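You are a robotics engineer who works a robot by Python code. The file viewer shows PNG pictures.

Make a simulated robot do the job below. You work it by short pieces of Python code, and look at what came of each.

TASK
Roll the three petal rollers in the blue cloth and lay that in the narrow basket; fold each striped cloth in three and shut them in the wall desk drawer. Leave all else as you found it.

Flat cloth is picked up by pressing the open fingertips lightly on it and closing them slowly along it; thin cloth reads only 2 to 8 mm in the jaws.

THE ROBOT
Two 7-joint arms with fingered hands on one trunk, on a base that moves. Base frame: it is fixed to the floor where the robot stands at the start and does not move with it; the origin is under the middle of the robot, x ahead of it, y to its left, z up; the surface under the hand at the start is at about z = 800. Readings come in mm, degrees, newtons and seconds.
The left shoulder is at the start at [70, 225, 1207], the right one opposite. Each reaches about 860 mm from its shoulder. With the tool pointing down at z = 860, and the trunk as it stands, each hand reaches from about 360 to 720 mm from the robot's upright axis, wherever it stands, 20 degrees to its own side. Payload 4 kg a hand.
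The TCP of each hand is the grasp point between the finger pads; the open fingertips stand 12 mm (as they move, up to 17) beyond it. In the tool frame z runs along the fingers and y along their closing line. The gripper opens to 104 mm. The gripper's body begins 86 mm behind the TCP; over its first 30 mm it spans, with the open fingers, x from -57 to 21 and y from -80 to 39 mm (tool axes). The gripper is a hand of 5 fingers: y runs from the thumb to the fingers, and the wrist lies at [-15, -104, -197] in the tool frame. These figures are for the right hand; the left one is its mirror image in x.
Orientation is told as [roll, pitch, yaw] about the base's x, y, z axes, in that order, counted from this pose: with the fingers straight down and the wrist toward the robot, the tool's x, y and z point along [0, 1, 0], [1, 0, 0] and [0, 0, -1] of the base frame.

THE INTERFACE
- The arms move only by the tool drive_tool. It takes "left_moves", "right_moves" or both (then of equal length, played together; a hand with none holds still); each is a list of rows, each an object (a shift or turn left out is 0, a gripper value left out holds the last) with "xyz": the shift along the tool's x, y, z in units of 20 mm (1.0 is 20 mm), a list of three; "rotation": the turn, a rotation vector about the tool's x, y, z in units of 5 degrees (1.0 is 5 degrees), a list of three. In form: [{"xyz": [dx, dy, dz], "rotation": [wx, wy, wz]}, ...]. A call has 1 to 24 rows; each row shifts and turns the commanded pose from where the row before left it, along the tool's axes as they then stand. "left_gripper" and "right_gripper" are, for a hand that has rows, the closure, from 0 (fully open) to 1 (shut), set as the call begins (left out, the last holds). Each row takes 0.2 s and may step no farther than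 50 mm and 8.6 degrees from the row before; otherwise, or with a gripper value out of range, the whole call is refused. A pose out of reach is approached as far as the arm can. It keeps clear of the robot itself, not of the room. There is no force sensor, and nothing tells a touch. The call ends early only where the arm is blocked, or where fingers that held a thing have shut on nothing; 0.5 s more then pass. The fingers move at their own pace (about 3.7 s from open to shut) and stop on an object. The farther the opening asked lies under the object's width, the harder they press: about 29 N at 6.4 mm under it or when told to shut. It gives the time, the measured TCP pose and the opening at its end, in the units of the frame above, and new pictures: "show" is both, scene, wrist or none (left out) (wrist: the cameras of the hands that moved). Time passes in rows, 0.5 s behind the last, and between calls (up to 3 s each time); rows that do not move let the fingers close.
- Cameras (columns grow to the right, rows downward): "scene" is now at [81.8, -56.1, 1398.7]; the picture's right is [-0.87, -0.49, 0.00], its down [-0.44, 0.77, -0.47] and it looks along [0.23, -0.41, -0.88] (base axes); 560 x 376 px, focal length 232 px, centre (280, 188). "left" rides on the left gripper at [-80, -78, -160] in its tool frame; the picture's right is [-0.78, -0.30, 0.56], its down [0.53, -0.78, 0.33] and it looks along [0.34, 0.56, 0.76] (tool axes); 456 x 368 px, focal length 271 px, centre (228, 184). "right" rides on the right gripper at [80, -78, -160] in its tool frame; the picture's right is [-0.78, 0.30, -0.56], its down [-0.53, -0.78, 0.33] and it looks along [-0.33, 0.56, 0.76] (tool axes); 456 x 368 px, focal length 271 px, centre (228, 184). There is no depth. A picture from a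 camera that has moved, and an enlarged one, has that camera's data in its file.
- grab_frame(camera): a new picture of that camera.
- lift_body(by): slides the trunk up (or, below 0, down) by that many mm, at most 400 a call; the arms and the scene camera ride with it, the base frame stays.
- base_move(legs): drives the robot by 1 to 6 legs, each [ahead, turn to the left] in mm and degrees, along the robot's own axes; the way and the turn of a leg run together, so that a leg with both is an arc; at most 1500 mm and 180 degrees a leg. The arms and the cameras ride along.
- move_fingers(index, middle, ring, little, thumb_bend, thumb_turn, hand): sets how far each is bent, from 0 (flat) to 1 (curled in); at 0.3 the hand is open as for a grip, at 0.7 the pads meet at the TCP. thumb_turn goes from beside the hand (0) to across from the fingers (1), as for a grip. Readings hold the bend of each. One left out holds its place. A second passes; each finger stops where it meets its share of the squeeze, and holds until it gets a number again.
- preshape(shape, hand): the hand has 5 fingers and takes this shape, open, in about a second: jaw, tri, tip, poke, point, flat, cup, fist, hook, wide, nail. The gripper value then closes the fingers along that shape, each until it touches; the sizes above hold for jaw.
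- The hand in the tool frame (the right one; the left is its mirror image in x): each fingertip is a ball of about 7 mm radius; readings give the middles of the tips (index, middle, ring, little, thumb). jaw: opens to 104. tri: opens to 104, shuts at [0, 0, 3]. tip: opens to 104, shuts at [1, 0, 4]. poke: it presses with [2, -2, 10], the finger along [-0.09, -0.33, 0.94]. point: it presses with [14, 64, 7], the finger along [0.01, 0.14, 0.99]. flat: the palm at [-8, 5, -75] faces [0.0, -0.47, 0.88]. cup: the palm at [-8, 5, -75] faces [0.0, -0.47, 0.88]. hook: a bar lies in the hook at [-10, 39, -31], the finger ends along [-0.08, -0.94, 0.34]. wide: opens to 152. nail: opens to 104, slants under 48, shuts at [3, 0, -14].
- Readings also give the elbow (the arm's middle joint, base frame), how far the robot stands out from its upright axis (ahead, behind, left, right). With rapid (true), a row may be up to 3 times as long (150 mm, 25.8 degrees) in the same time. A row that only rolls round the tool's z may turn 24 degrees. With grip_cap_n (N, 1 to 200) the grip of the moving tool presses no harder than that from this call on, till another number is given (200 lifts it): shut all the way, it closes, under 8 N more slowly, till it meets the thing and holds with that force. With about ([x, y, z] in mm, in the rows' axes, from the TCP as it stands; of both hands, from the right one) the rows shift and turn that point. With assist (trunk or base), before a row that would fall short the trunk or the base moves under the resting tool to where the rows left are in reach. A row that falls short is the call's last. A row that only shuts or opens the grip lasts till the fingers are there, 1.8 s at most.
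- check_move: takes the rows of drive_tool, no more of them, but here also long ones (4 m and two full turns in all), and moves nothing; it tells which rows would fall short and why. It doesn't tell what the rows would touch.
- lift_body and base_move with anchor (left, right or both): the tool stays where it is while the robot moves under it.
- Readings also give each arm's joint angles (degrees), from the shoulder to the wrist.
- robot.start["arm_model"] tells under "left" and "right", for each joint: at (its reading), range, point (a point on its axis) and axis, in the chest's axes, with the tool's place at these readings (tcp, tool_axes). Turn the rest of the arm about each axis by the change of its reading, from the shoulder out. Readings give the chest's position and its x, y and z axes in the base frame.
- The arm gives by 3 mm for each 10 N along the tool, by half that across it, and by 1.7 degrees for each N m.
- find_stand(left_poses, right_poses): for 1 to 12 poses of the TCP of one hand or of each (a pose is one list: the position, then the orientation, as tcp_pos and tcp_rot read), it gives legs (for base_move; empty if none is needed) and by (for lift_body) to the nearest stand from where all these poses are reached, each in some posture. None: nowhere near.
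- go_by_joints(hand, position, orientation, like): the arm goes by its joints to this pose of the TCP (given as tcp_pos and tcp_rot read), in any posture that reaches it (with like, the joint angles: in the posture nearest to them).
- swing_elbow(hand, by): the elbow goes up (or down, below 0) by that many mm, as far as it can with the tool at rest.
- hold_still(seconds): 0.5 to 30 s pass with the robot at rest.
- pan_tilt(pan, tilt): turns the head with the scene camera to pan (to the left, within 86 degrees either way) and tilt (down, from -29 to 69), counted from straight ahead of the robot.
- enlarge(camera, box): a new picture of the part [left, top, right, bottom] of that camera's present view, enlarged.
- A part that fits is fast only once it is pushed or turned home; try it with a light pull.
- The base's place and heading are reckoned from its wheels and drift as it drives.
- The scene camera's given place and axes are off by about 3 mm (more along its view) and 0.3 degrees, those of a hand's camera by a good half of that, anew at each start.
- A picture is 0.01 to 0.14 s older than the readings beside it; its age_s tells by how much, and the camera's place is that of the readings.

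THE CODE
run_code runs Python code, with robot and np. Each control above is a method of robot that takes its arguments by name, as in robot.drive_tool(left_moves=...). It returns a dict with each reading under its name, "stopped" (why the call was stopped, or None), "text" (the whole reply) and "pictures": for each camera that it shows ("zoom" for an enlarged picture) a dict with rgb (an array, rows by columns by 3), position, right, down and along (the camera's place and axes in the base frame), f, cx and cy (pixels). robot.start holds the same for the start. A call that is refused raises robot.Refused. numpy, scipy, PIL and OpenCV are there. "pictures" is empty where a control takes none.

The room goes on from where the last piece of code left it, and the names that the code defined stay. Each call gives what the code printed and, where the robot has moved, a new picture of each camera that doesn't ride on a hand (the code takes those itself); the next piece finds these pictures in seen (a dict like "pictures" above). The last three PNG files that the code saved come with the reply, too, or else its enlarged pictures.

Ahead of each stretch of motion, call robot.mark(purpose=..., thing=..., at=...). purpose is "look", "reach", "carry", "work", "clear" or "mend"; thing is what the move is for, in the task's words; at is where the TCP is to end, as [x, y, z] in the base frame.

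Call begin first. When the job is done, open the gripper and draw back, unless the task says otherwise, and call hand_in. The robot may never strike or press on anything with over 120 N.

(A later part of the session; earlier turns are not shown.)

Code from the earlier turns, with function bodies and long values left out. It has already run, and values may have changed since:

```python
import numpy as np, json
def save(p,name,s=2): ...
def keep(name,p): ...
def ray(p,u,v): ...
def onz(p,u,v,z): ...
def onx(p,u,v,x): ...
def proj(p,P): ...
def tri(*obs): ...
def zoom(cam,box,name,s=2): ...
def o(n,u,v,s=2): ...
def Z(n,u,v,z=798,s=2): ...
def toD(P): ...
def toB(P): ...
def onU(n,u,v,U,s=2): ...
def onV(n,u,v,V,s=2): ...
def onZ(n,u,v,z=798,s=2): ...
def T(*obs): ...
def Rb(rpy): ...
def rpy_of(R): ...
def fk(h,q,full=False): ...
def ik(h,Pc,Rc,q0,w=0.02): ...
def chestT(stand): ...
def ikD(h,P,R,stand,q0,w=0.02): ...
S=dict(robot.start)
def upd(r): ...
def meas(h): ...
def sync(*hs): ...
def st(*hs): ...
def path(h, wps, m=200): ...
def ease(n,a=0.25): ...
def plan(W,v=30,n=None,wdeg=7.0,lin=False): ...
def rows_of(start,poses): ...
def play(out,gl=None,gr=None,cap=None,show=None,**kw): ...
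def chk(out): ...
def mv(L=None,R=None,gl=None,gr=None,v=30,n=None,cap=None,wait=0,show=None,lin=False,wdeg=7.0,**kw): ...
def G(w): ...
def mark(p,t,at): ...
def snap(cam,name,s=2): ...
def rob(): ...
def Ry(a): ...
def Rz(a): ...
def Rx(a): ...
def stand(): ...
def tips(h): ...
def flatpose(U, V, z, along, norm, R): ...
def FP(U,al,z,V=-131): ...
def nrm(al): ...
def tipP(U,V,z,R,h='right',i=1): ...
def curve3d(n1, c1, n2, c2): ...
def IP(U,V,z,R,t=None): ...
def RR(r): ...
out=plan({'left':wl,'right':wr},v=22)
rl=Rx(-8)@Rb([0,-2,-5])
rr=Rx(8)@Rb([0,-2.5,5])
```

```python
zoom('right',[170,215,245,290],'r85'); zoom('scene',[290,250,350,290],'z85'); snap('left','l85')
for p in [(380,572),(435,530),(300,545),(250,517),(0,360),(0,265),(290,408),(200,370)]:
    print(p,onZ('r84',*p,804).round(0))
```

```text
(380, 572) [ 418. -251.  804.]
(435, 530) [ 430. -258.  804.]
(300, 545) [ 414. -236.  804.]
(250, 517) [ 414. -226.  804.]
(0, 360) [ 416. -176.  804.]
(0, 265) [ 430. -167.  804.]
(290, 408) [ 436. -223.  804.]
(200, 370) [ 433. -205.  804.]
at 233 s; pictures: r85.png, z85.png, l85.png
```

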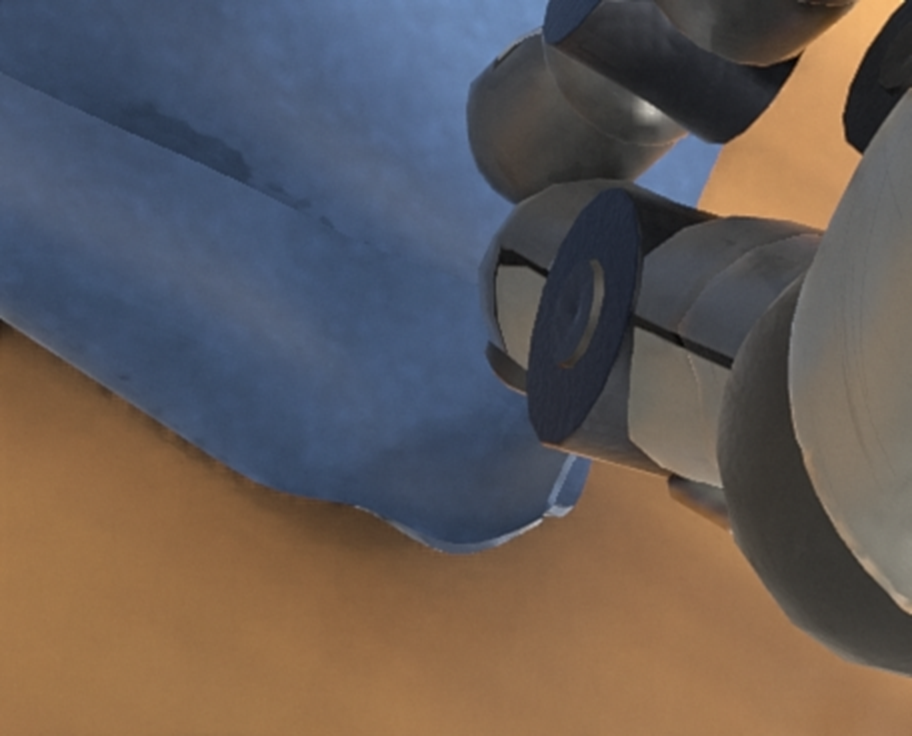

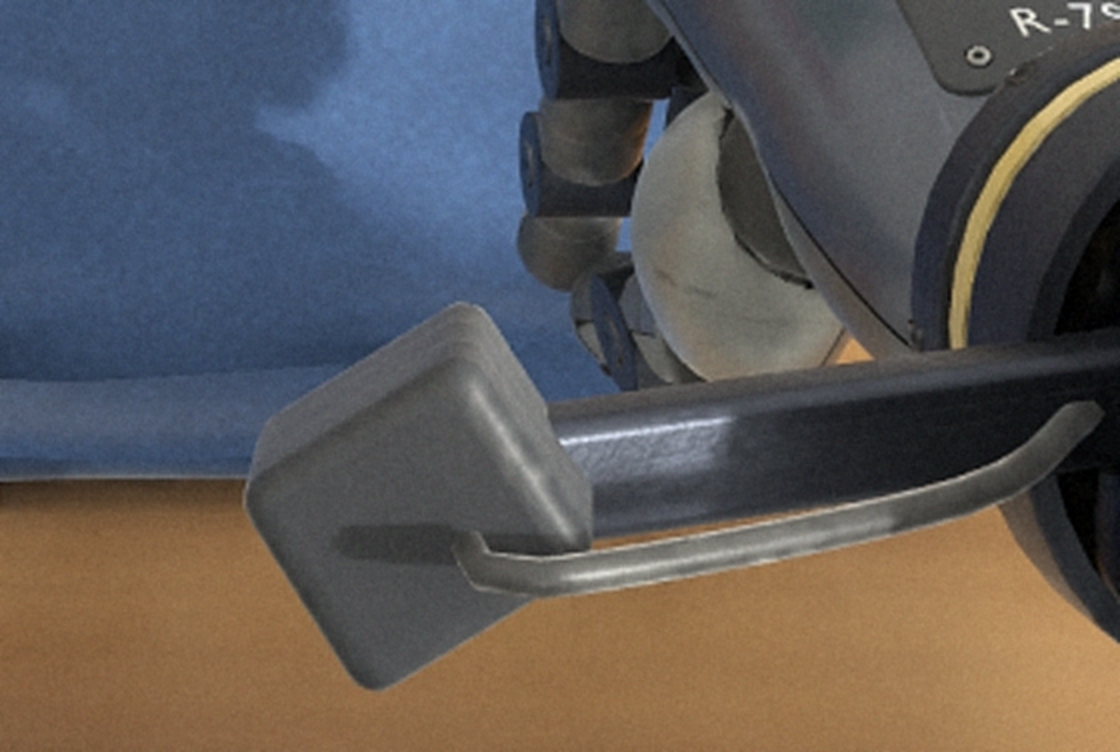

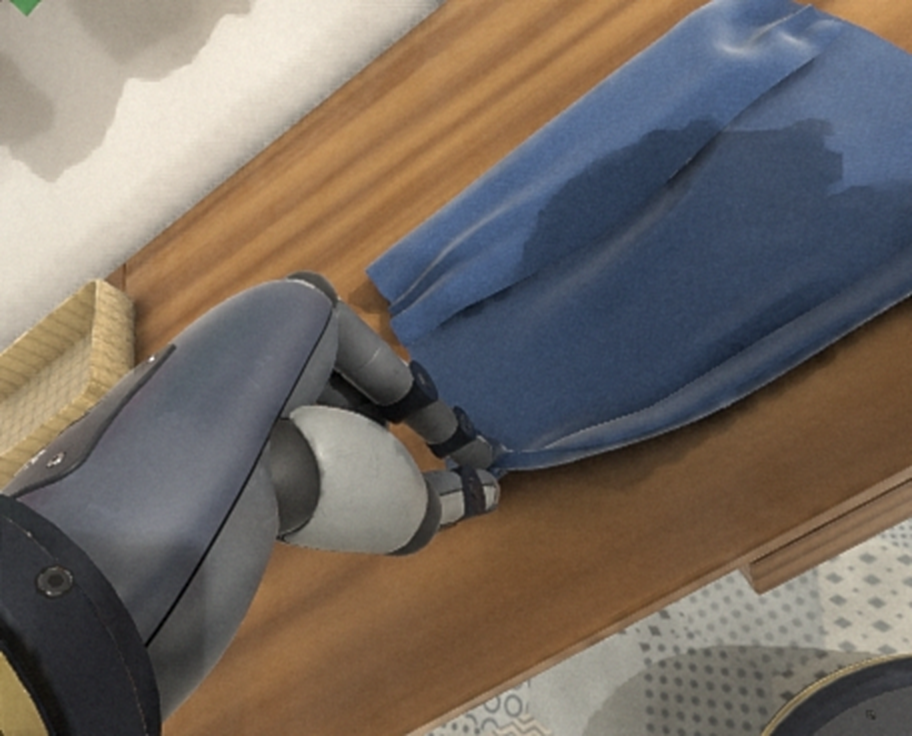

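```python
mark('mend','blue cloth',[437,-243,809])
rr=Rx(6)@Rb([0,-1,4])
mv(R=[(np.array([436,-243,826.]),rr)],gr=G(36),n=4,wait=2)
mv(R=[(np.array([436,-243,808.5]),rr)],n=3)
print(tips('right').round(1)[[0,4]])
mv(R=[(np.array([437,-243,808.5]),rr)],gr=1,n=6,wait=3,cap=18)
st('right'); print(tips('right').round(1)[[0,4]])
zoom('right',[150,170,330,314],'r86')
```

```text
[[ 461.5 -240.5  809.1]
 [ 410.7 -245.   808.9]]
right P [ 437.1 -242.2  812.1] rpy [ 6.5 -1.7  4.1] err [0.1 0.8 3.6] w 0.0 q [ 23.  46. -64. 131.   6. -76.  72.] elb [ 222.5 -578.5  986. ]
t 239.6 stopped None chest [  47.5 -130.3 1206.9]
[[ 440.7 -240.   808.6]
 [ 431.9 -245.5  808.8]]
at 240 s; pictures: scene, r86.png
```

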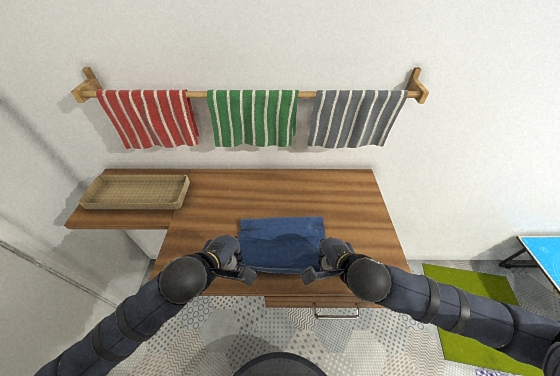

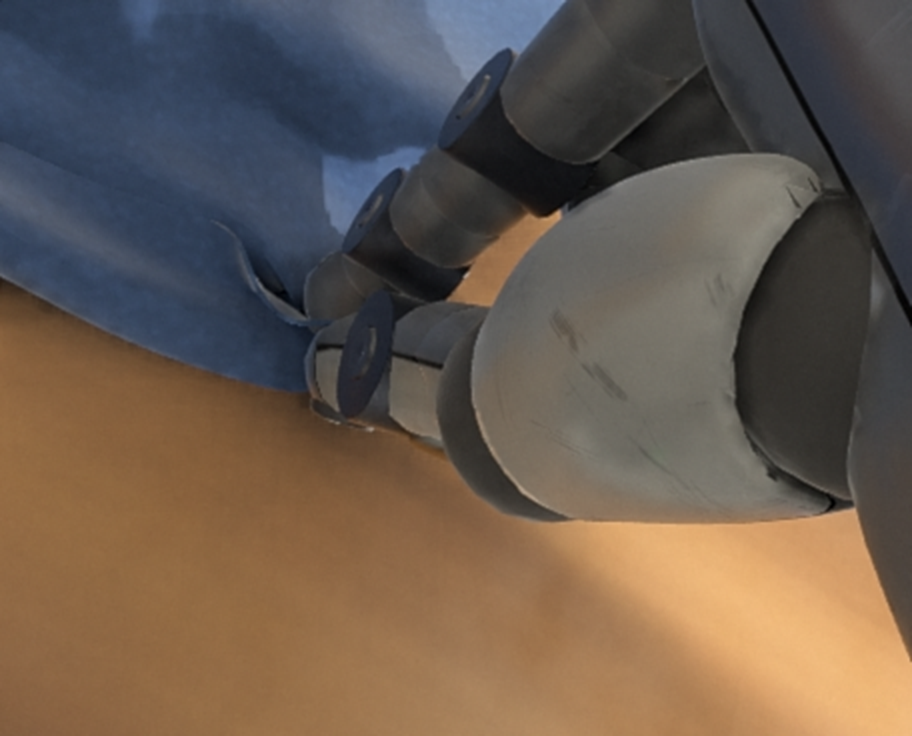

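```python
mark('work','blue cloth',[450,-238,850])
mv(L=[(np.array([441,-24,852.]),rl)],R=[(np.array([447,-239,848.]),rr)],n=5)
st('left'); st('right'); print(tips('right').round(1)[[0,4]])
zoom('scene',[222,208,352,288],'z87'); zoom('right',[120,140,330,308],'r87'); snap('left','l87')
```

```text
left P [440.6 -24.8 851.5] rpy [-7.9 -2.7 -4.7] err [-0.4 -0.8 -0.5] w 0.0 q [  5.  32. -38. 136.   6. -83.  49.] elb [159.2 257.  922. ]
t 241.6 stopped None chest [  48.4 -130.7 1206.9]
right P [ 447.1 -239.3  847.8] rpy [ 6.3 -1.6  4. ] err [ 0.1 -0.3 -0.2] w 0.0 q [ 27.  44. -62. 134.  11. -82.  70.] elb [ 239.8 -573.   990. ]
t 241.6 stopped None chest [  48.4 -130.7 1206.9]
[[ 451.9 -237.9  843.7]
 [ 443.1 -242.7  844.5]]
at 242 s; pictures: scene, z87.png, r87.png, l87.png
```

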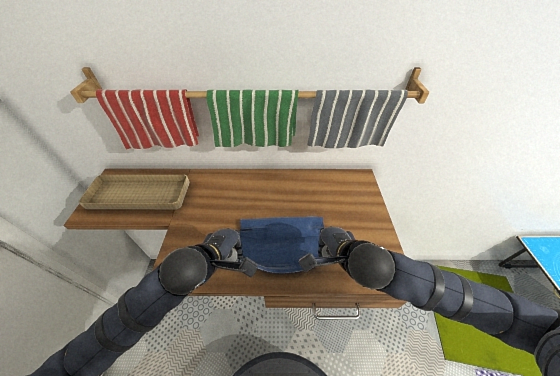

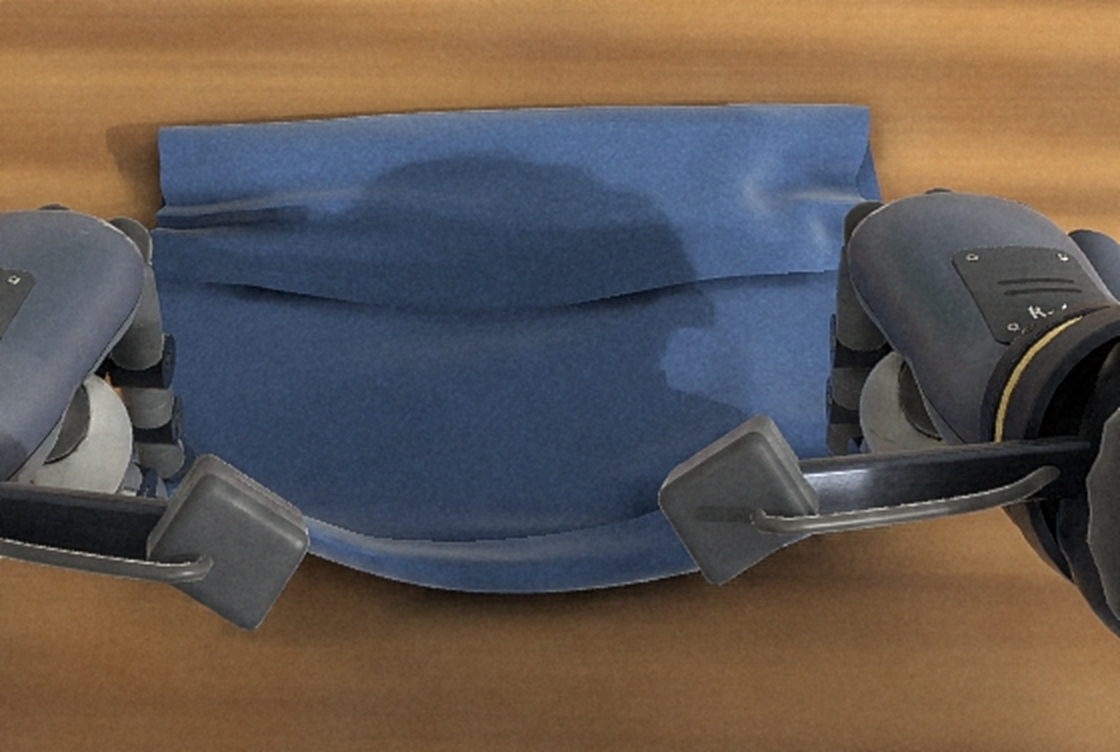

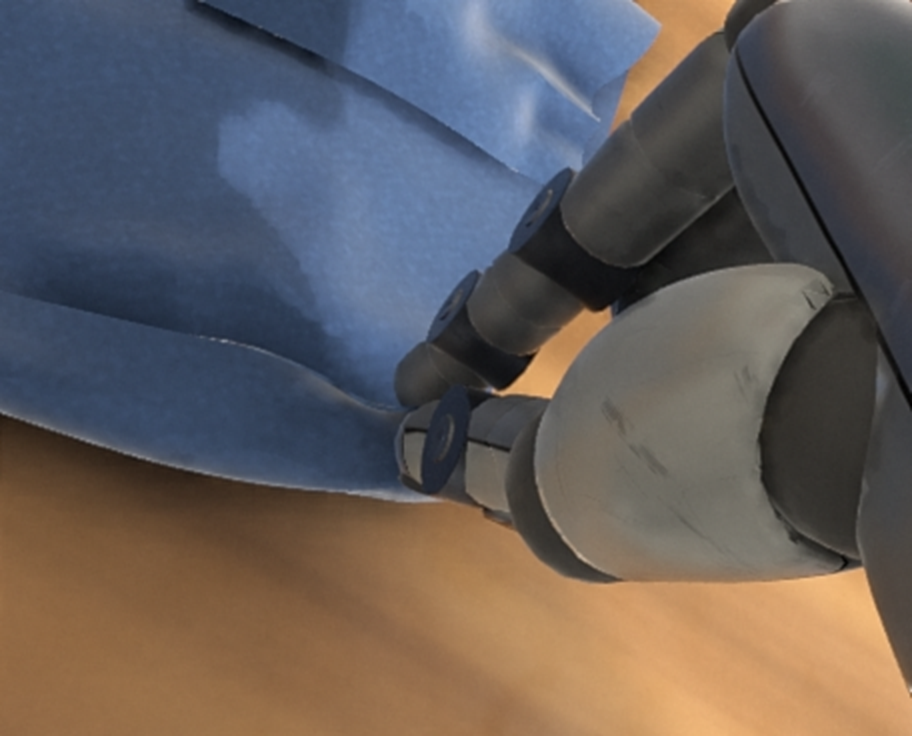

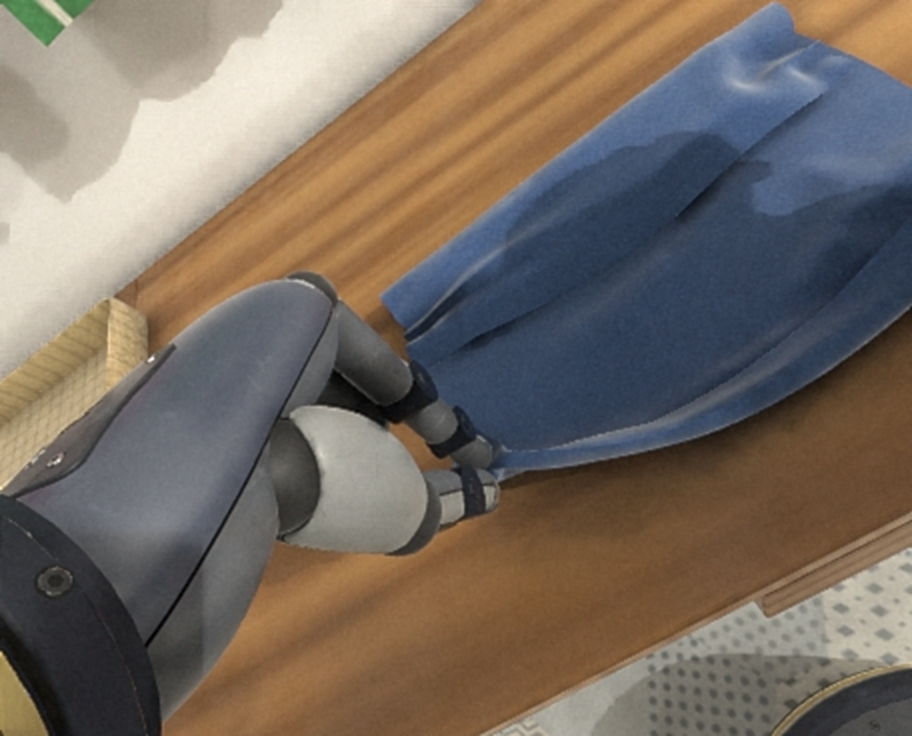

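```python
def invol(Lg,th,C=(545,810),r=10):
    t=np.radians(th); p=np.array(C)+r*np.array([-np.sin(t),-np.cos(t)]); l=Lg-r*t
    return p+l*np.array([-np.cos(t),np.sin(t)])
wl=[];wr=[]
for th,pt,Ll,Lr in [(45,0,116,120),(70,4,116,126),(95,10,116,130),(120,16,117,132),(145,22,119,134),(165,25,121,136)]:
    a=invol(Ll,th); b=invol(Lr,th)
    wl.append((np.array([a[0],-22,a[1]+3.5]),Rx(-8)@Rb([0,pt,-4]))); wr.append((np.array([b[0],-241,b[1]+3.5]),Rx(7)@Rb([0,pt,4])))
wl.append((np.array([634,-22,826.]),Rx(-8)@Rb([0,25,-3]))); wr.append((np.array([650,-241,826.]),Rx(7)@Rb([0,25,3])))
for a,b in zip(wl,wr): print(a[0].round(),b[0].round())
out=plan({'left':wl,'right':wr},v=24); print(len(out['left'])); t=chk(out)['text']; print(t[:300])
if 'short' not in t:
    mark('work','blue cloth',wl[-1][0]); play(out); st('left'); st('right')
    zoom('scene',[215,170,345,260],'z88'); snap('right','r88'); snap('left','l88')
```

```text
[461. -22. 883.] [ 459. -241.  886.]
[500. -22. 908.] [ 497. -241.  917.]
[544. -22. 913.] [ 545. -241.  927.]
[584. -22. 902.] [ 592. -241.  915.]
[616. -22. 875.] [ 628. -241.  884.]
[631. -22. 847.] [ 646. -241.  851.]
[634. -22. 826.] [ 650. -241.  826.]
16
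every row is in reach
left fingertips at the last pose, as now bent (base frame): [[569.0, -284.0, 821.0], [597.0, -274.0, 879.0], [606.0, -260.0, 884.0], [611.0, -249.0, 887.0], [561.0, -274.0, 827.0]]
right fingertips at the last pose, as now bent (base frame): [[499.0, -484.0, 820.0], [512.0, -50
left P [633.6 -23.3 826.3] rpy [-8.7 24.  -6.7] err [-0.4 -1.3  0.3] w 0.0 q [ 42.  13. -33.  74.  33. -91.  26.] elb [349.5 156.7 978. ]
t 245.2 stopped None chest [  48.4 -130.8 1206.2]
right P [ 649.6 -241.3  825.2] rpy [ 7.8 24.5  6.4] err [-0.4 -0.3 -0.8] w 0.0 q [ 54.  20. -54.  69.  50. -81.  34.] elb [ 379.4 -453.9 1029. ]
t 245.2 stopped None chest [  48.4 -130.8 1206.2]
at 246 s; pictures: scene, z88.png, r88.png, l88.png
```

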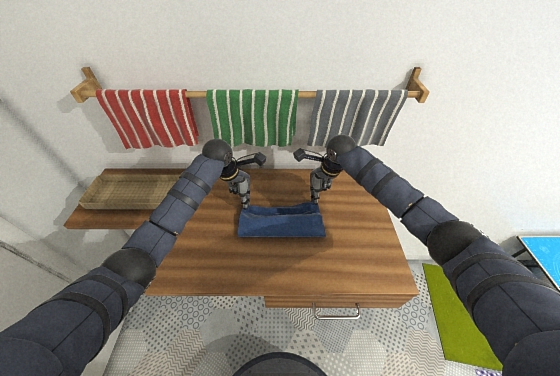

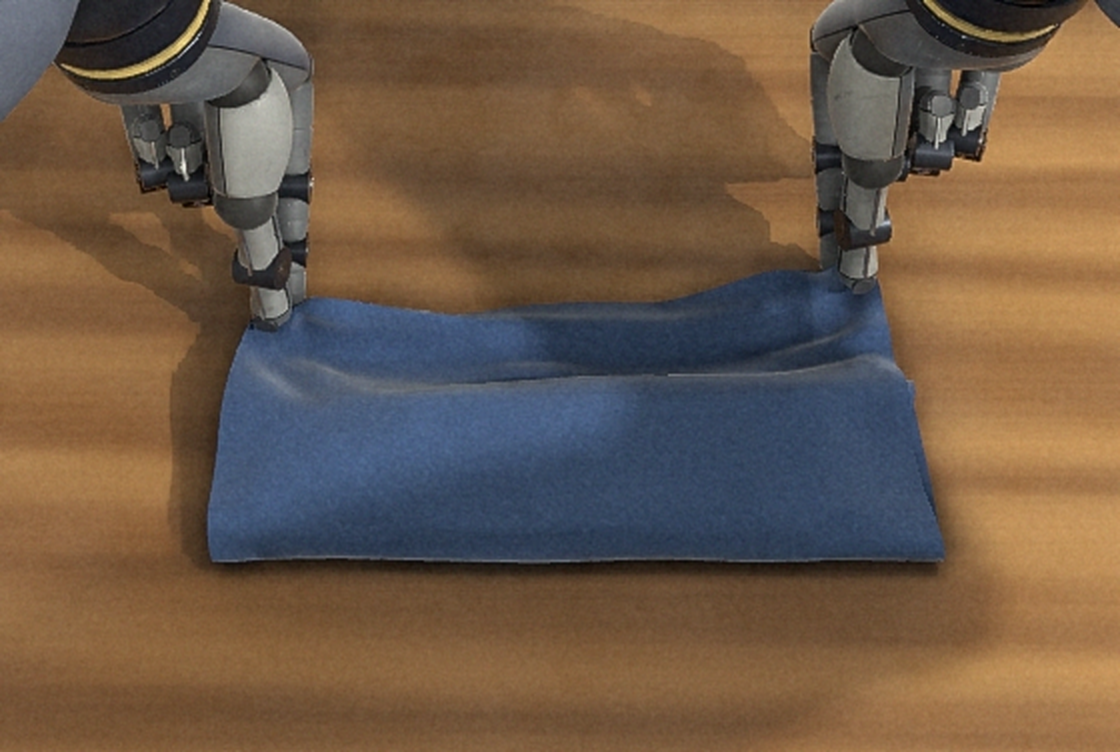

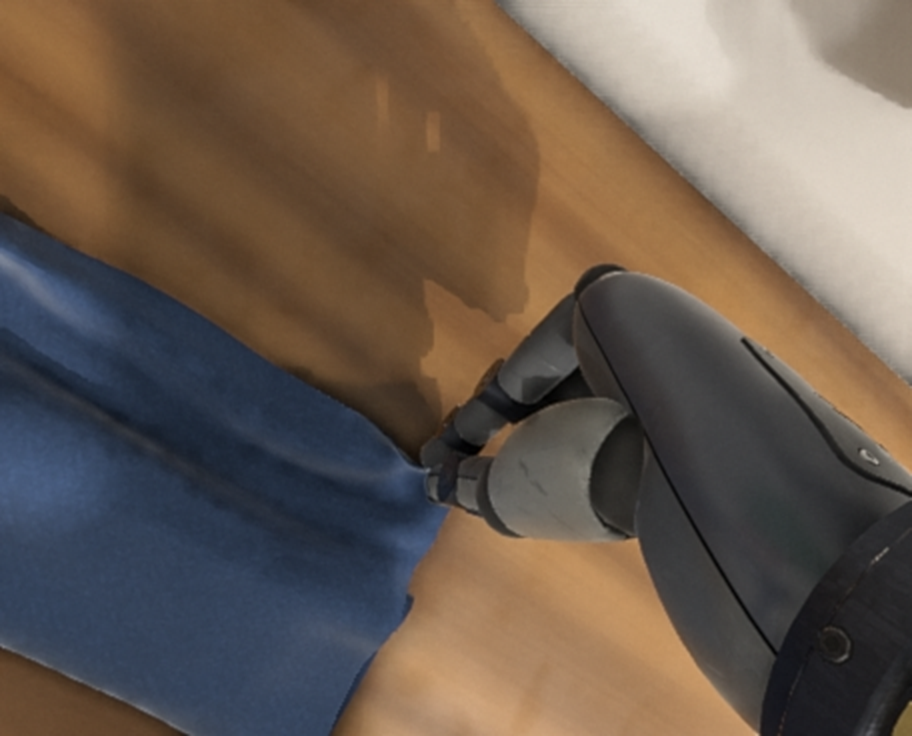

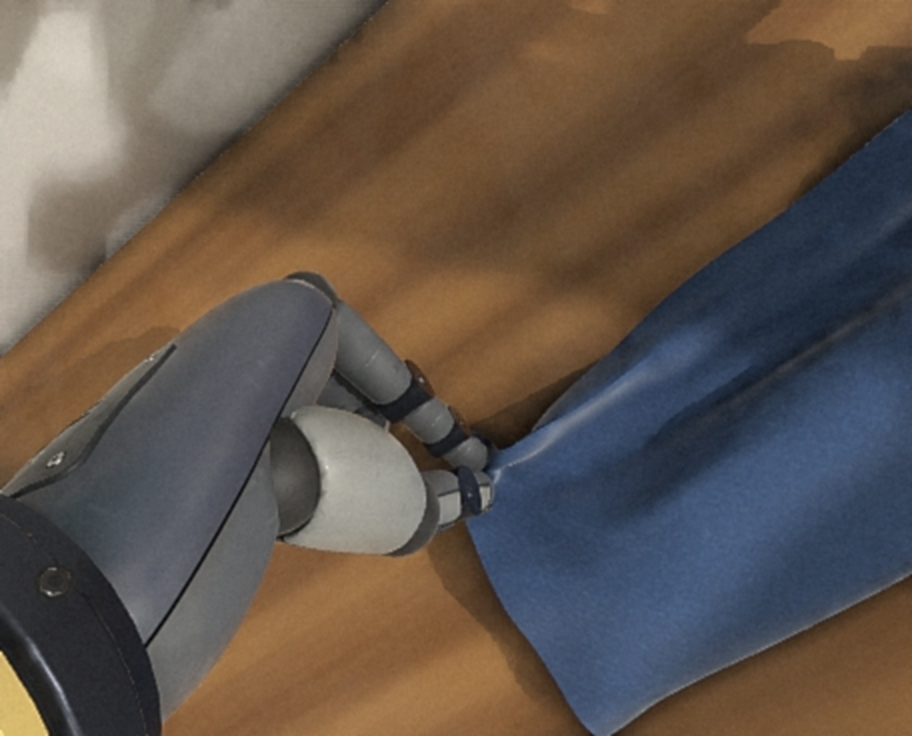

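```python
for p,z in [((212,560),805),((560,562),805),((942,560),805),((560,378),824),((330,392),824),((860,360),824),((560,303),806),((913,382),806)]:
    print(p,onZ('z88',*p,z).round(0))
print(T(o('z88',212,560),o('l88',598,736)))
print(T(o('z88',913,382),o('r88',412,598)))
```

```text
(212, 560) [530.  -5. 805.]
(560, 562) [ 529. -129.  805.]
(942, 560) [ 530. -265.  805.]
(560, 378) [ 595. -129.  824.]
(330, 392) [589. -44. 824.]
(860, 360) [ 604. -241.  824.]
(560, 303) [ 644. -129.  806.]
(913, 382) [ 607. -263.  806.]
(array([530.4,  -4.6, 803.7]), [0.7, 0.6])
(array([ 604.4, -262.8,  808.9]), [0.1, 0.0])
at 246 s; pictures: none, as the robot has not moved
```

```python
mark('work','blue cloth',[652,-22,818])
mv(L=[(np.array([646,-21,824.]),),(np.array([653,-21,817.]),)],R=[(np.array([666,-242,824.]),),(np.array([675,-242,817.]),)],n=6)
st('left'); st('right')
zoom('scene',[215,170,345,260],'z89'); snap('right','r89'); snap('left','l89')
```

```text
left P [653.  -22.1 818.1] rpy [-8.7 23.9 -6.7] err [-0.  -1.1  1.1] w 0.0 q [ 45.  11. -33.  68.  33. -87.  24.] elb [360.3 147.3 988. ]
t 248.0 stopped None chest [  48.4 -130.7 1206.1]
right P [ 675.  -242.4  816.1] rpy [ 7.8 24.4  6.3] err [ 0.  -0.4 -0.9] w 0.0 q [ 56.  17. -54.  59.  50. -78.  29.] elb [ 391.5 -434.3 1037. ]
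t 248.0 stopped None chest [  48.4 -130.7 1206.1]
at 248 s; pictures: scene, z89.png, r89.png, l89.png
```

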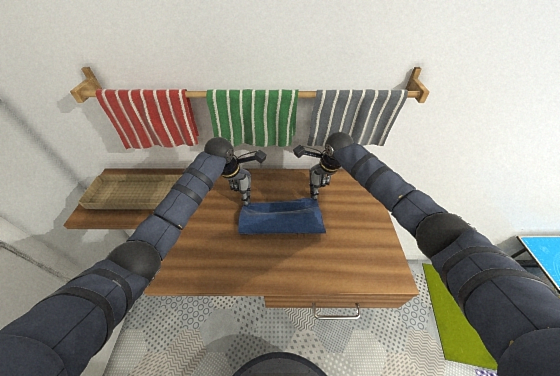

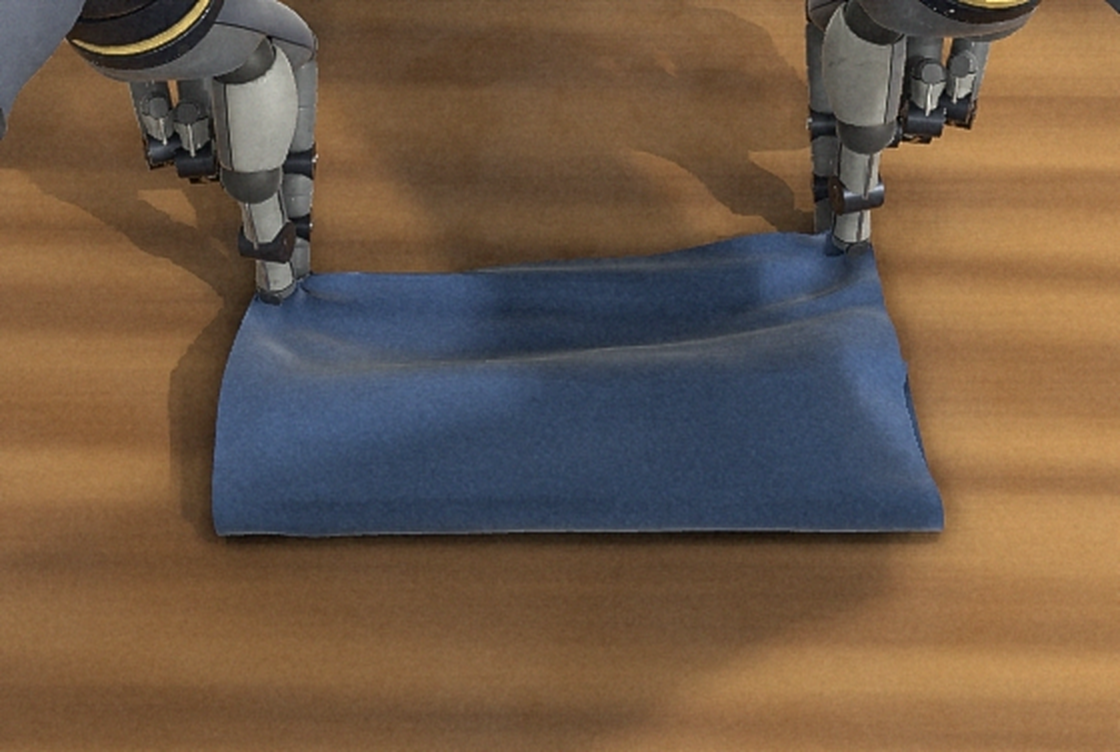

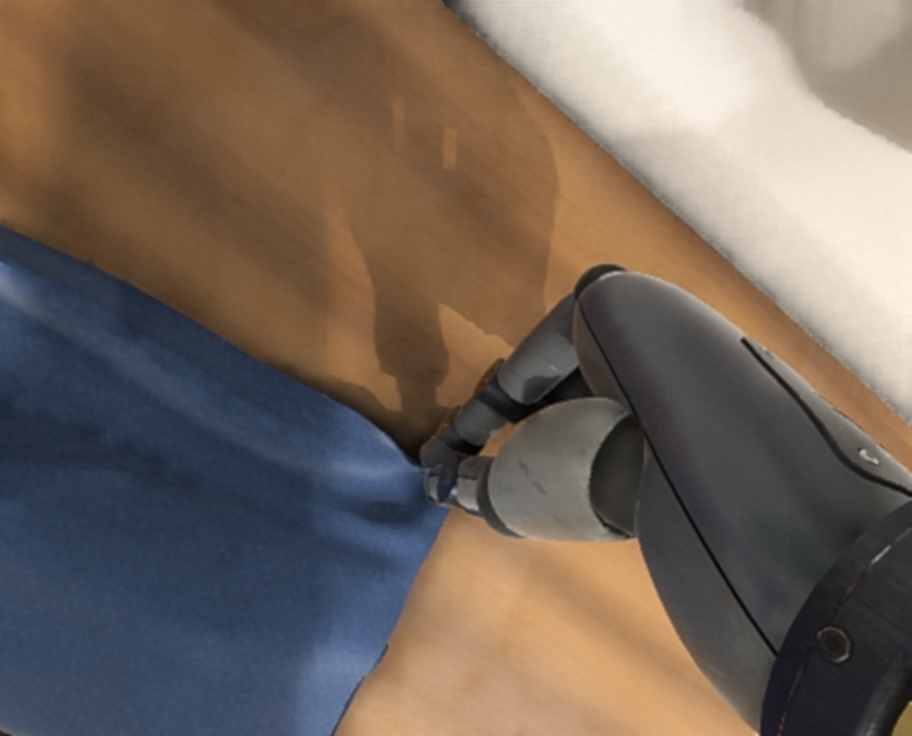

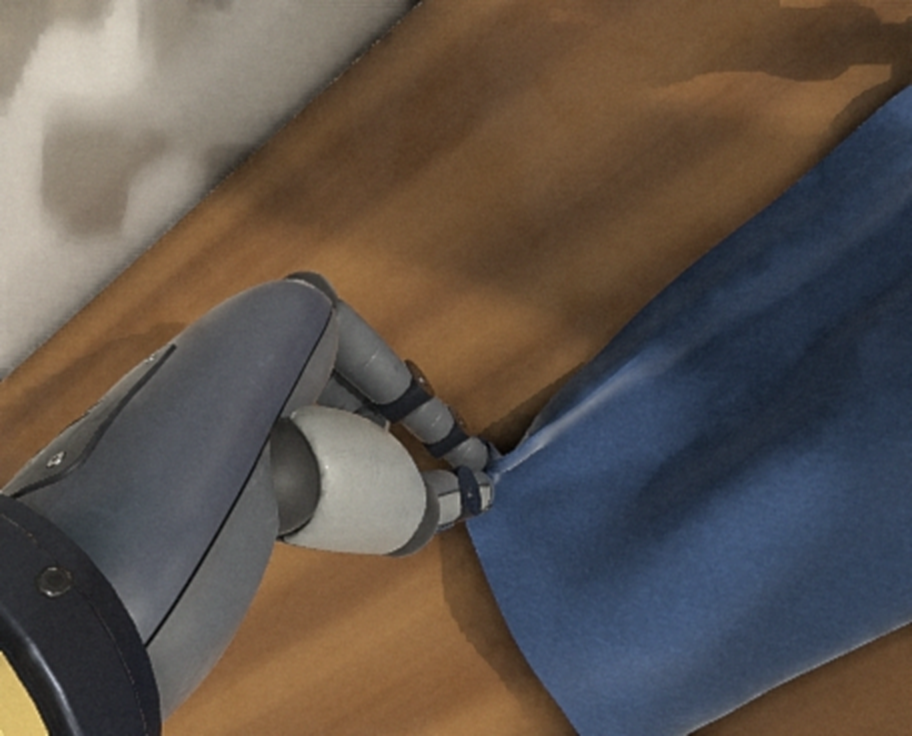

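```python
mv(L=[(np.array([662,-21,817.]),)],R=[(np.array([684,-242,817.]),)],n=3)
mark('clear','blue cloth',[640,-40,880])
mv(L=[(np.array([667,-21,823.]),)],R=[(np.array([689,-242,823.]),)],gl=G(30),gr=G(30),n=5)
mv(L=[(np.array([668,-24,850.]),Rx(-8)@Rb([0,15,-3])),(np.array([625,-80,880.]),Rb([0,3,0])),(np.array([580,-130,872.]),Rb([0,0,0]))],
   R=[(np.array([688,-248,852.]),Rx(7)@Rb([0,15,3])),(np.array([630,-320,890.]),Rx(7)@Rb([0,0,10])),(np.array([570,-380,905.]),Rx(7)@Rb([0,-10,20]))],gl=G(100),v=30)
st('left'); st('right')
zoom('scene',[215,170,345,260],'z90'); snap('right','r90'); snap('left','l90')
```

```text
left P [ 578.8 -131.4  872.8] rpy [ 0.1 -0.3 -0.1] err [-1.2 -1.4  0.8] w 96.1 q [ 37.   9. -52. 102.   5. -94.  53.] elb [325.  130.5 952. ]
t 253.2 stopped None chest [  48.2 -130.9 1207.3]
right P [ 569.7 -380.6  904.1] rpy [  6.8 -12.4  18.8] err [-0.3 -0.6 -0.9] w 32.4 q [ 28.  66. -43. 117.  48. -41.  32.] elb [ 200.9 -652.7 1087. ]
t 253.2 stopped None chest [  48.2 -130.9 1207.3]
at 253 s; pictures: scene, z90.png, r90.png, l90.png
```

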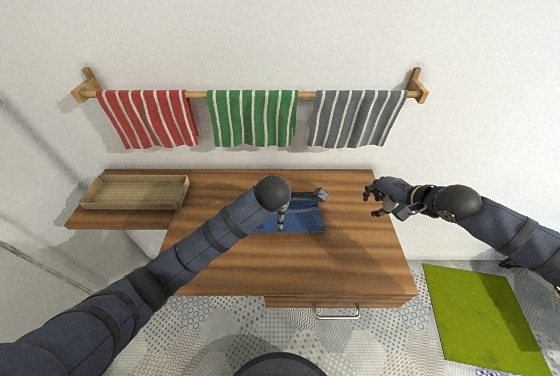

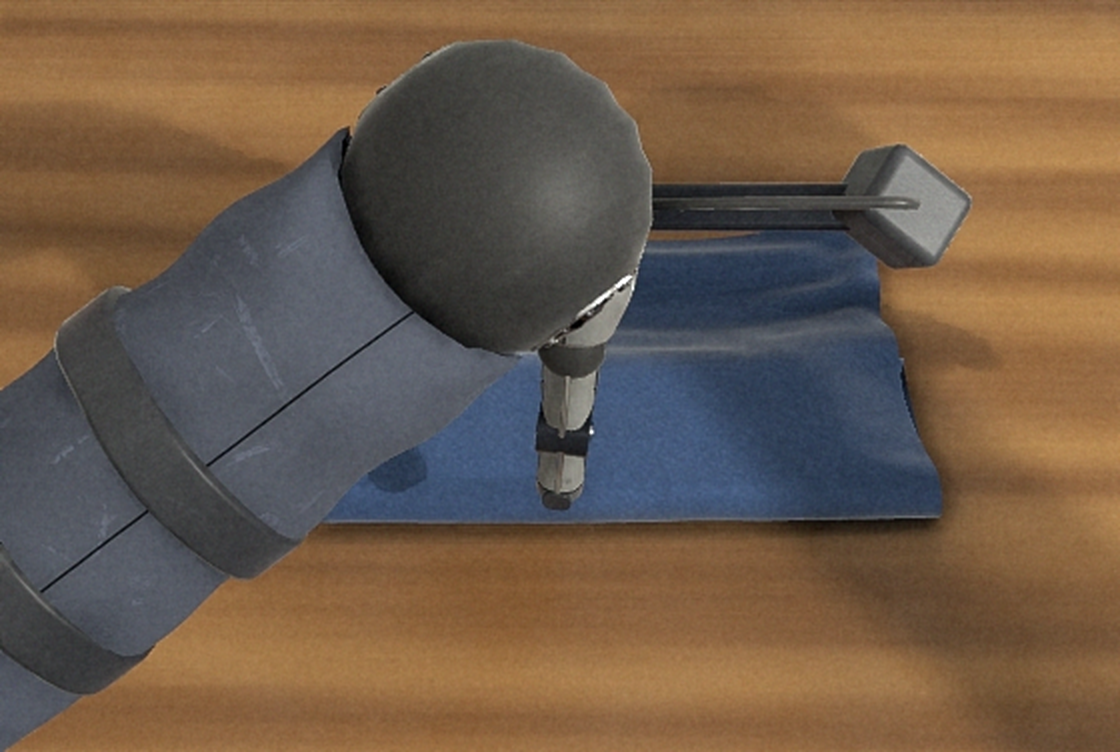

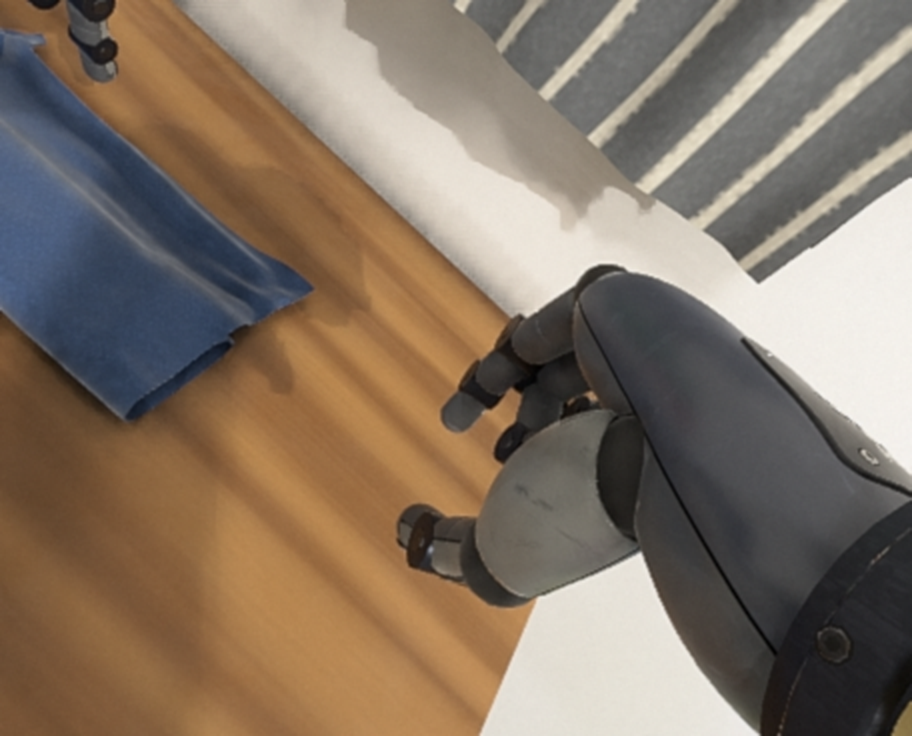

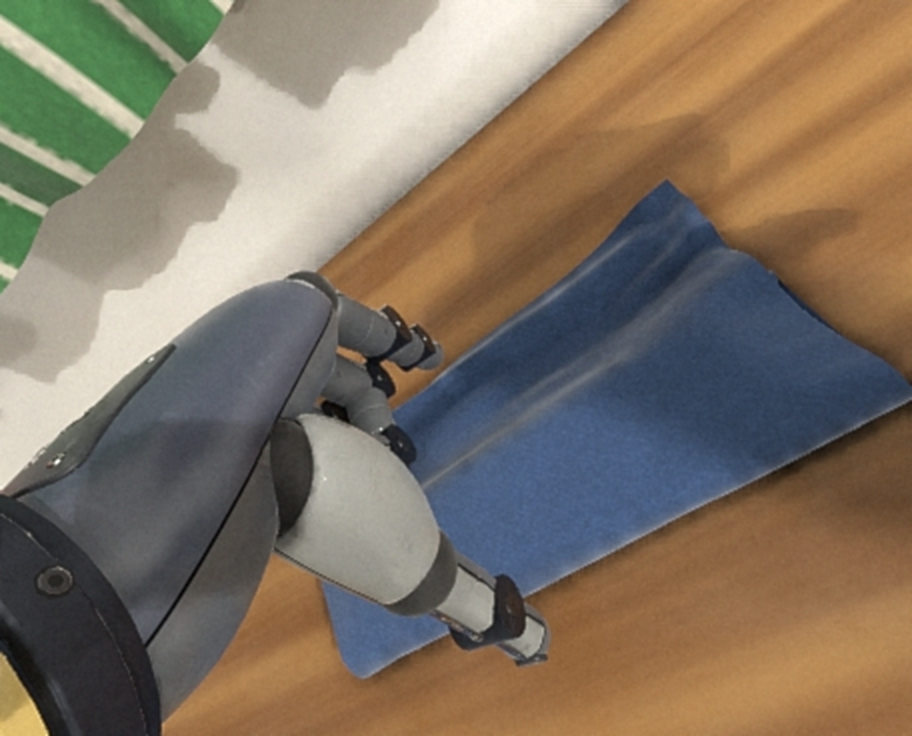

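```python
print('near right',T(o('z90',942,515),o('r90',127,420)))
print('far fold right',T(o('z90',903,360),o('r90',232,342)))
print('tail corner',T(o('l90',667,180),o('r90',312,290)))
for n,p,z in [('z90',(560,520),806),('z90',(340,522),806),('z90',(650,240),806),('z90',(650,345),826),('l90',(362,678),805),('l90',(440,378),806),('l90',(430,485),826)]:
    print(n,p,onZ(n,*p,z).round(0))
zoom('right',[0,0,180,220],'r91')
zoom('scene',[70,150,205,240],'z91')
```

```text
near right (array([ 549.7, -267.8,  804.6]), [0.0, 0.1])
far fold right (array([ 617.5, -261.4,  805.5]), [0.4, 0.2])
tail corner (array([ 697.7, -254. ,  795. ]), [0.1, 0.1])
z90 (560, 520) [ 546. -129.  806.]
z90 (340, 522) [545. -50. 806.]
z90 (650, 240) [ 677. -165.  806.]
z90 (650, 345) [ 610. -163.  826.]
l90 (362, 678) [546.  -5. 805.]
l90 (440, 378) [ 669. -101.  806.]
l90 (430, 485) [605. -87. 826.]
at 253 s; pictures: r91.png, z91.png
```

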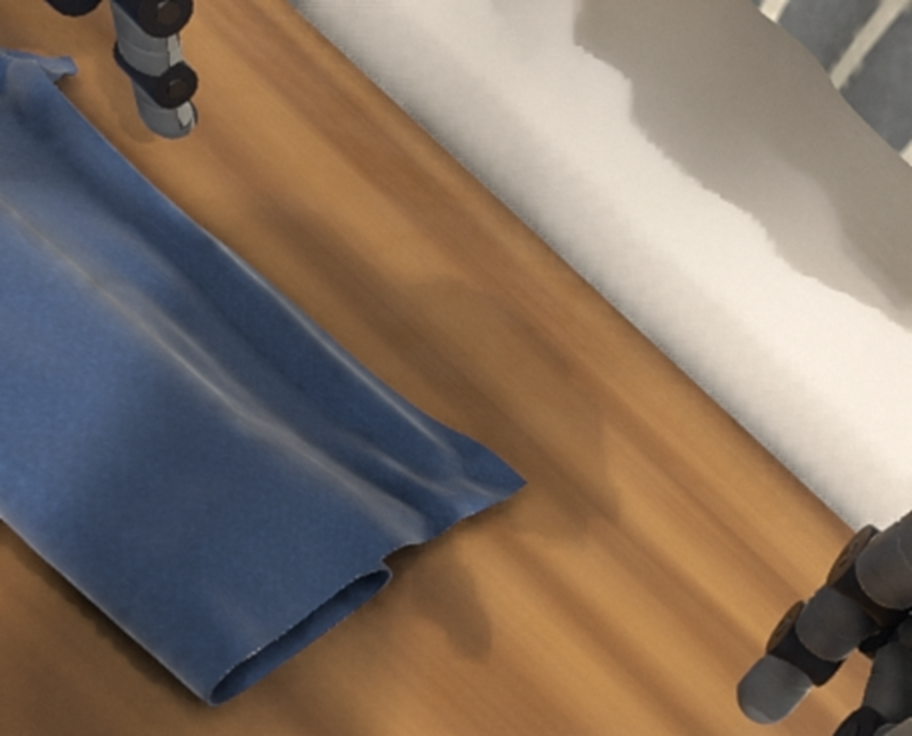

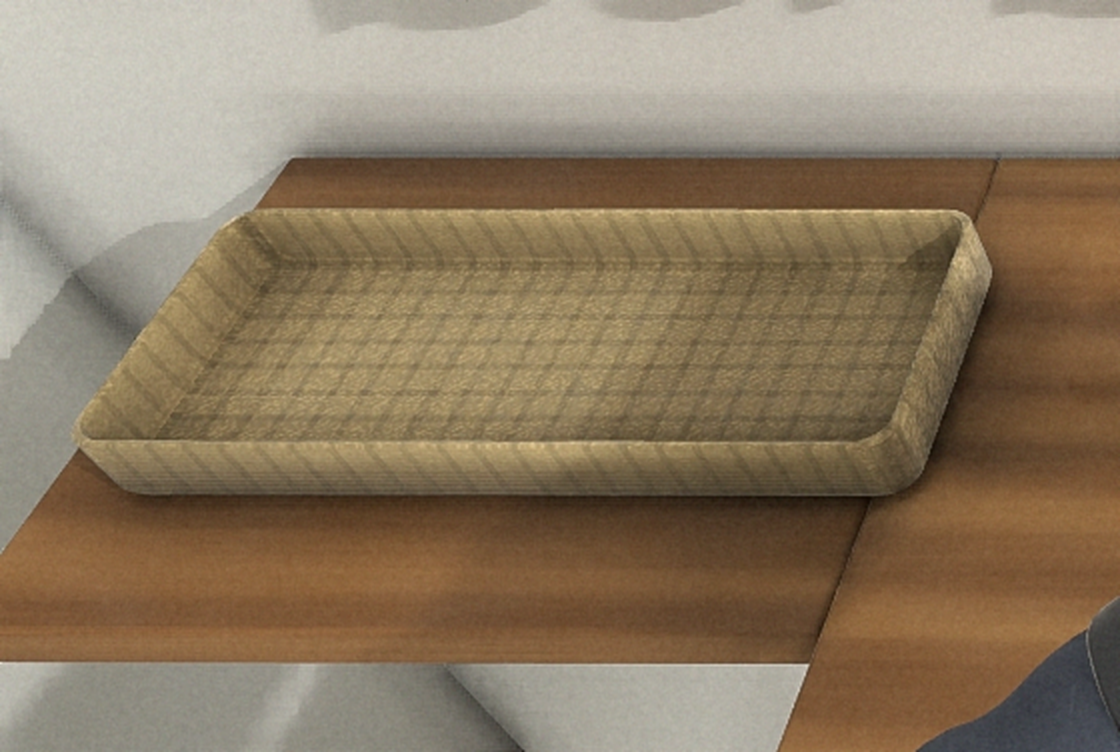

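```python
for nm,p,z in [('near foot',(500,493),800),('near rim',(500,441),837),('near rim832',(500,441),832),('far rim',(600,210),837),('far rim832',(600,210),832),('far floor',(600,263),803),('left rim',(158,325),834),('left floor',(228,335),803),('right rim',(932,325),834),('right foot',(965,360),800),('wall',(600,158),800)]:
    print(nm,onZ('z91',*p,z).round(0))
q0=S['left_joints'] if 'left_joints' in S else None
print([k for k in S.keys()])
```

```text
near foot [636. 366. 800.]
near rim [633. 347. 837.]
near rim832 [637. 351. 832.]
far rim [758. 358. 837.]
far rim832 [763. 363. 832.]
far floor [760. 374. 803.]
left rim [695. 514. 834.]
left floor [717. 515. 803.]
right rim [696. 200. 834.]
right foot [706. 200. 800.]
wall [830. 403. 800.]
['stopped', 'text', 'clock', 'left_tcp_pos', 'left_tcp_rot', 'left_width', 'left_shape', 'left_bend', 'left_fingertips', 'left_joint angles', 'left_elbow', 'right_tcp_pos', 'right_tcp_rot', 'right_width', 'right_shape', 'right_bend', 'right_fingertips', 'right_joint angles', 'right_elbow', 'trunk travel left (down, up)', 'robot x, y, heading', 'stands out', 'chest position', 'chest axes', 'head pan, tilt', 'pictures', 'arm_model', 'taken', "left joints allow a turn about the tool's z of", "right joints allow a turn about the tool's z of", 'stopped in row 5 (right hand)', 'stopped in row 7 (right hand)']
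at 253 s; pictures: none, as the robot has not moved
```

```python
mark('reach','blue cloth roll',[582,-132,812])
upd(robot.preshape(shape='jaw',hand='left'))
rl=Rb([0,-2,0])
mv(L=[(np.array([583,-132,845.]),rl),(np.array([583,-132,812.5]),rl)],gl=G(94),v=16)
st('left'); print(tips('left').round(1))
zoom('right',[0,0,180,145],'r92'); snap('left','l92')
```

```text
left P [ 582.9 -132.6  812.4] rpy [ 0.2 -2.3 -0.2] err [-0.1 -0.6 -0.1] w 94.8 q [ 33.  10. -56.  96.   0. -84.  56.] elb [305.6 137.2 938. ]
t 255.6 stopped None chest [  48.6 -130.7 1206.5]
[[ 637.2 -138.4  811.4]
 [ 637.5 -121.3  811.5]
 [ 637.2 -104.3  815.4]
 [ 634.5  -90.4  831.3]
 [ 528.4 -132.1  807.9]]
at 256 s; pictures: scene, r92.png, l92.png
```

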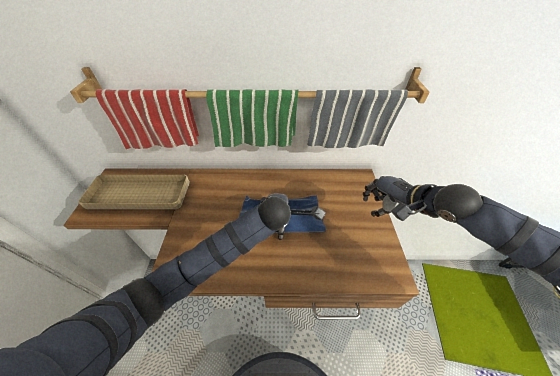

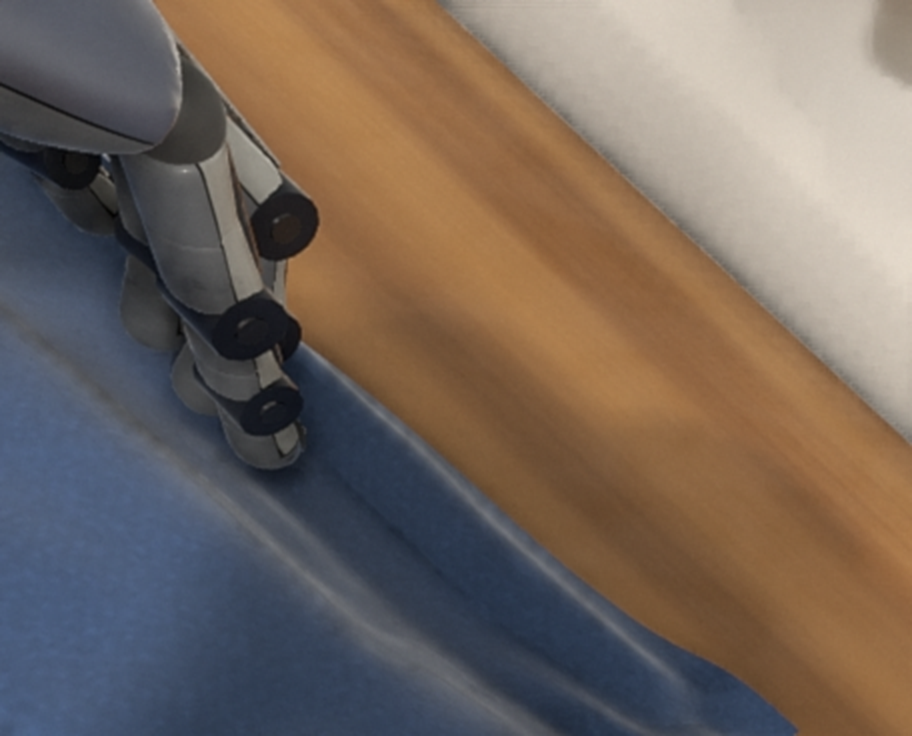

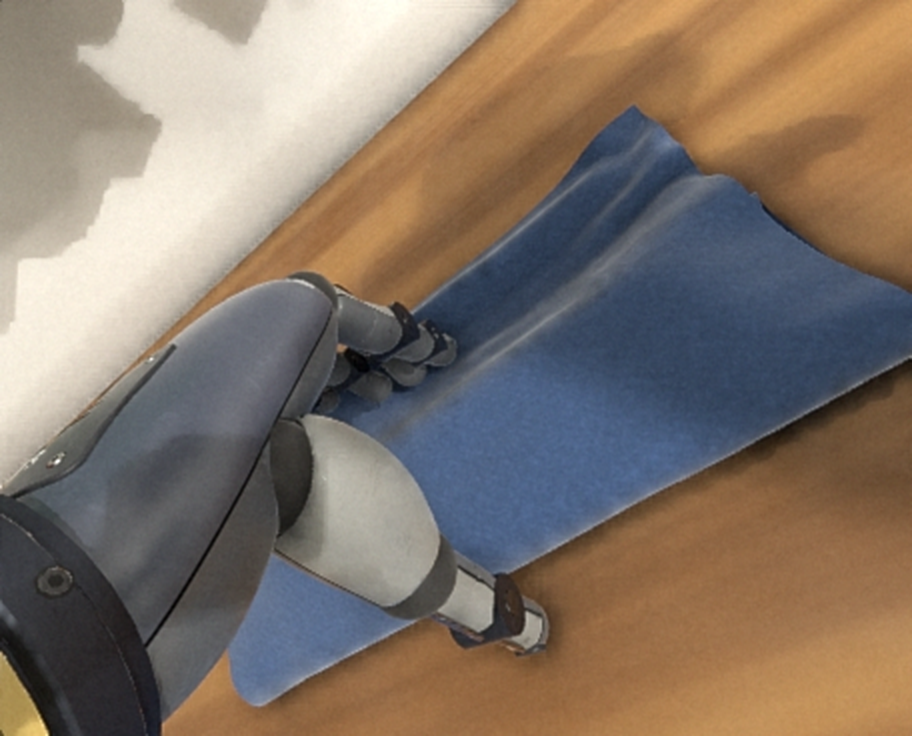

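```python
mv(L=[(np.array([582,-132,812.]),Rb([0,-1.5,0]))],gl=1,n=4,wait=6,cap=14)
st('left'); print(tips('left').round(1), S['left_bend'])
zoom('right',[0,0,220,200],'r93'); snap('left','l93'); zoom('scene',[215,170,345,260],'z93')
```

```text
left P [ 581.8 -132.7  812.9] rpy [ 0.2 -1.7 -0.2] err [-0.2 -0.7  0.9] w 65.3 q [ 33.  10. -56.  96.   1. -84.  56.] elb [306.  136.3 938. ]
t 258.1 stopped None chest [  48.5 -130.8 1206.5]
[[ 637.3 -138.7  810.7]
 [ 606.6 -121.7  809.6]
 [ 605.  -104.4  813. ]
 [ 598.2  -90.1  825.4]
 [ 539.7 -133.7  809.1]] [0.32, 0.56, 0.58, 0.65, 0.46, 0.99]
at 259 s; pictures: scene, r93.png, l93.png, z93.png
```

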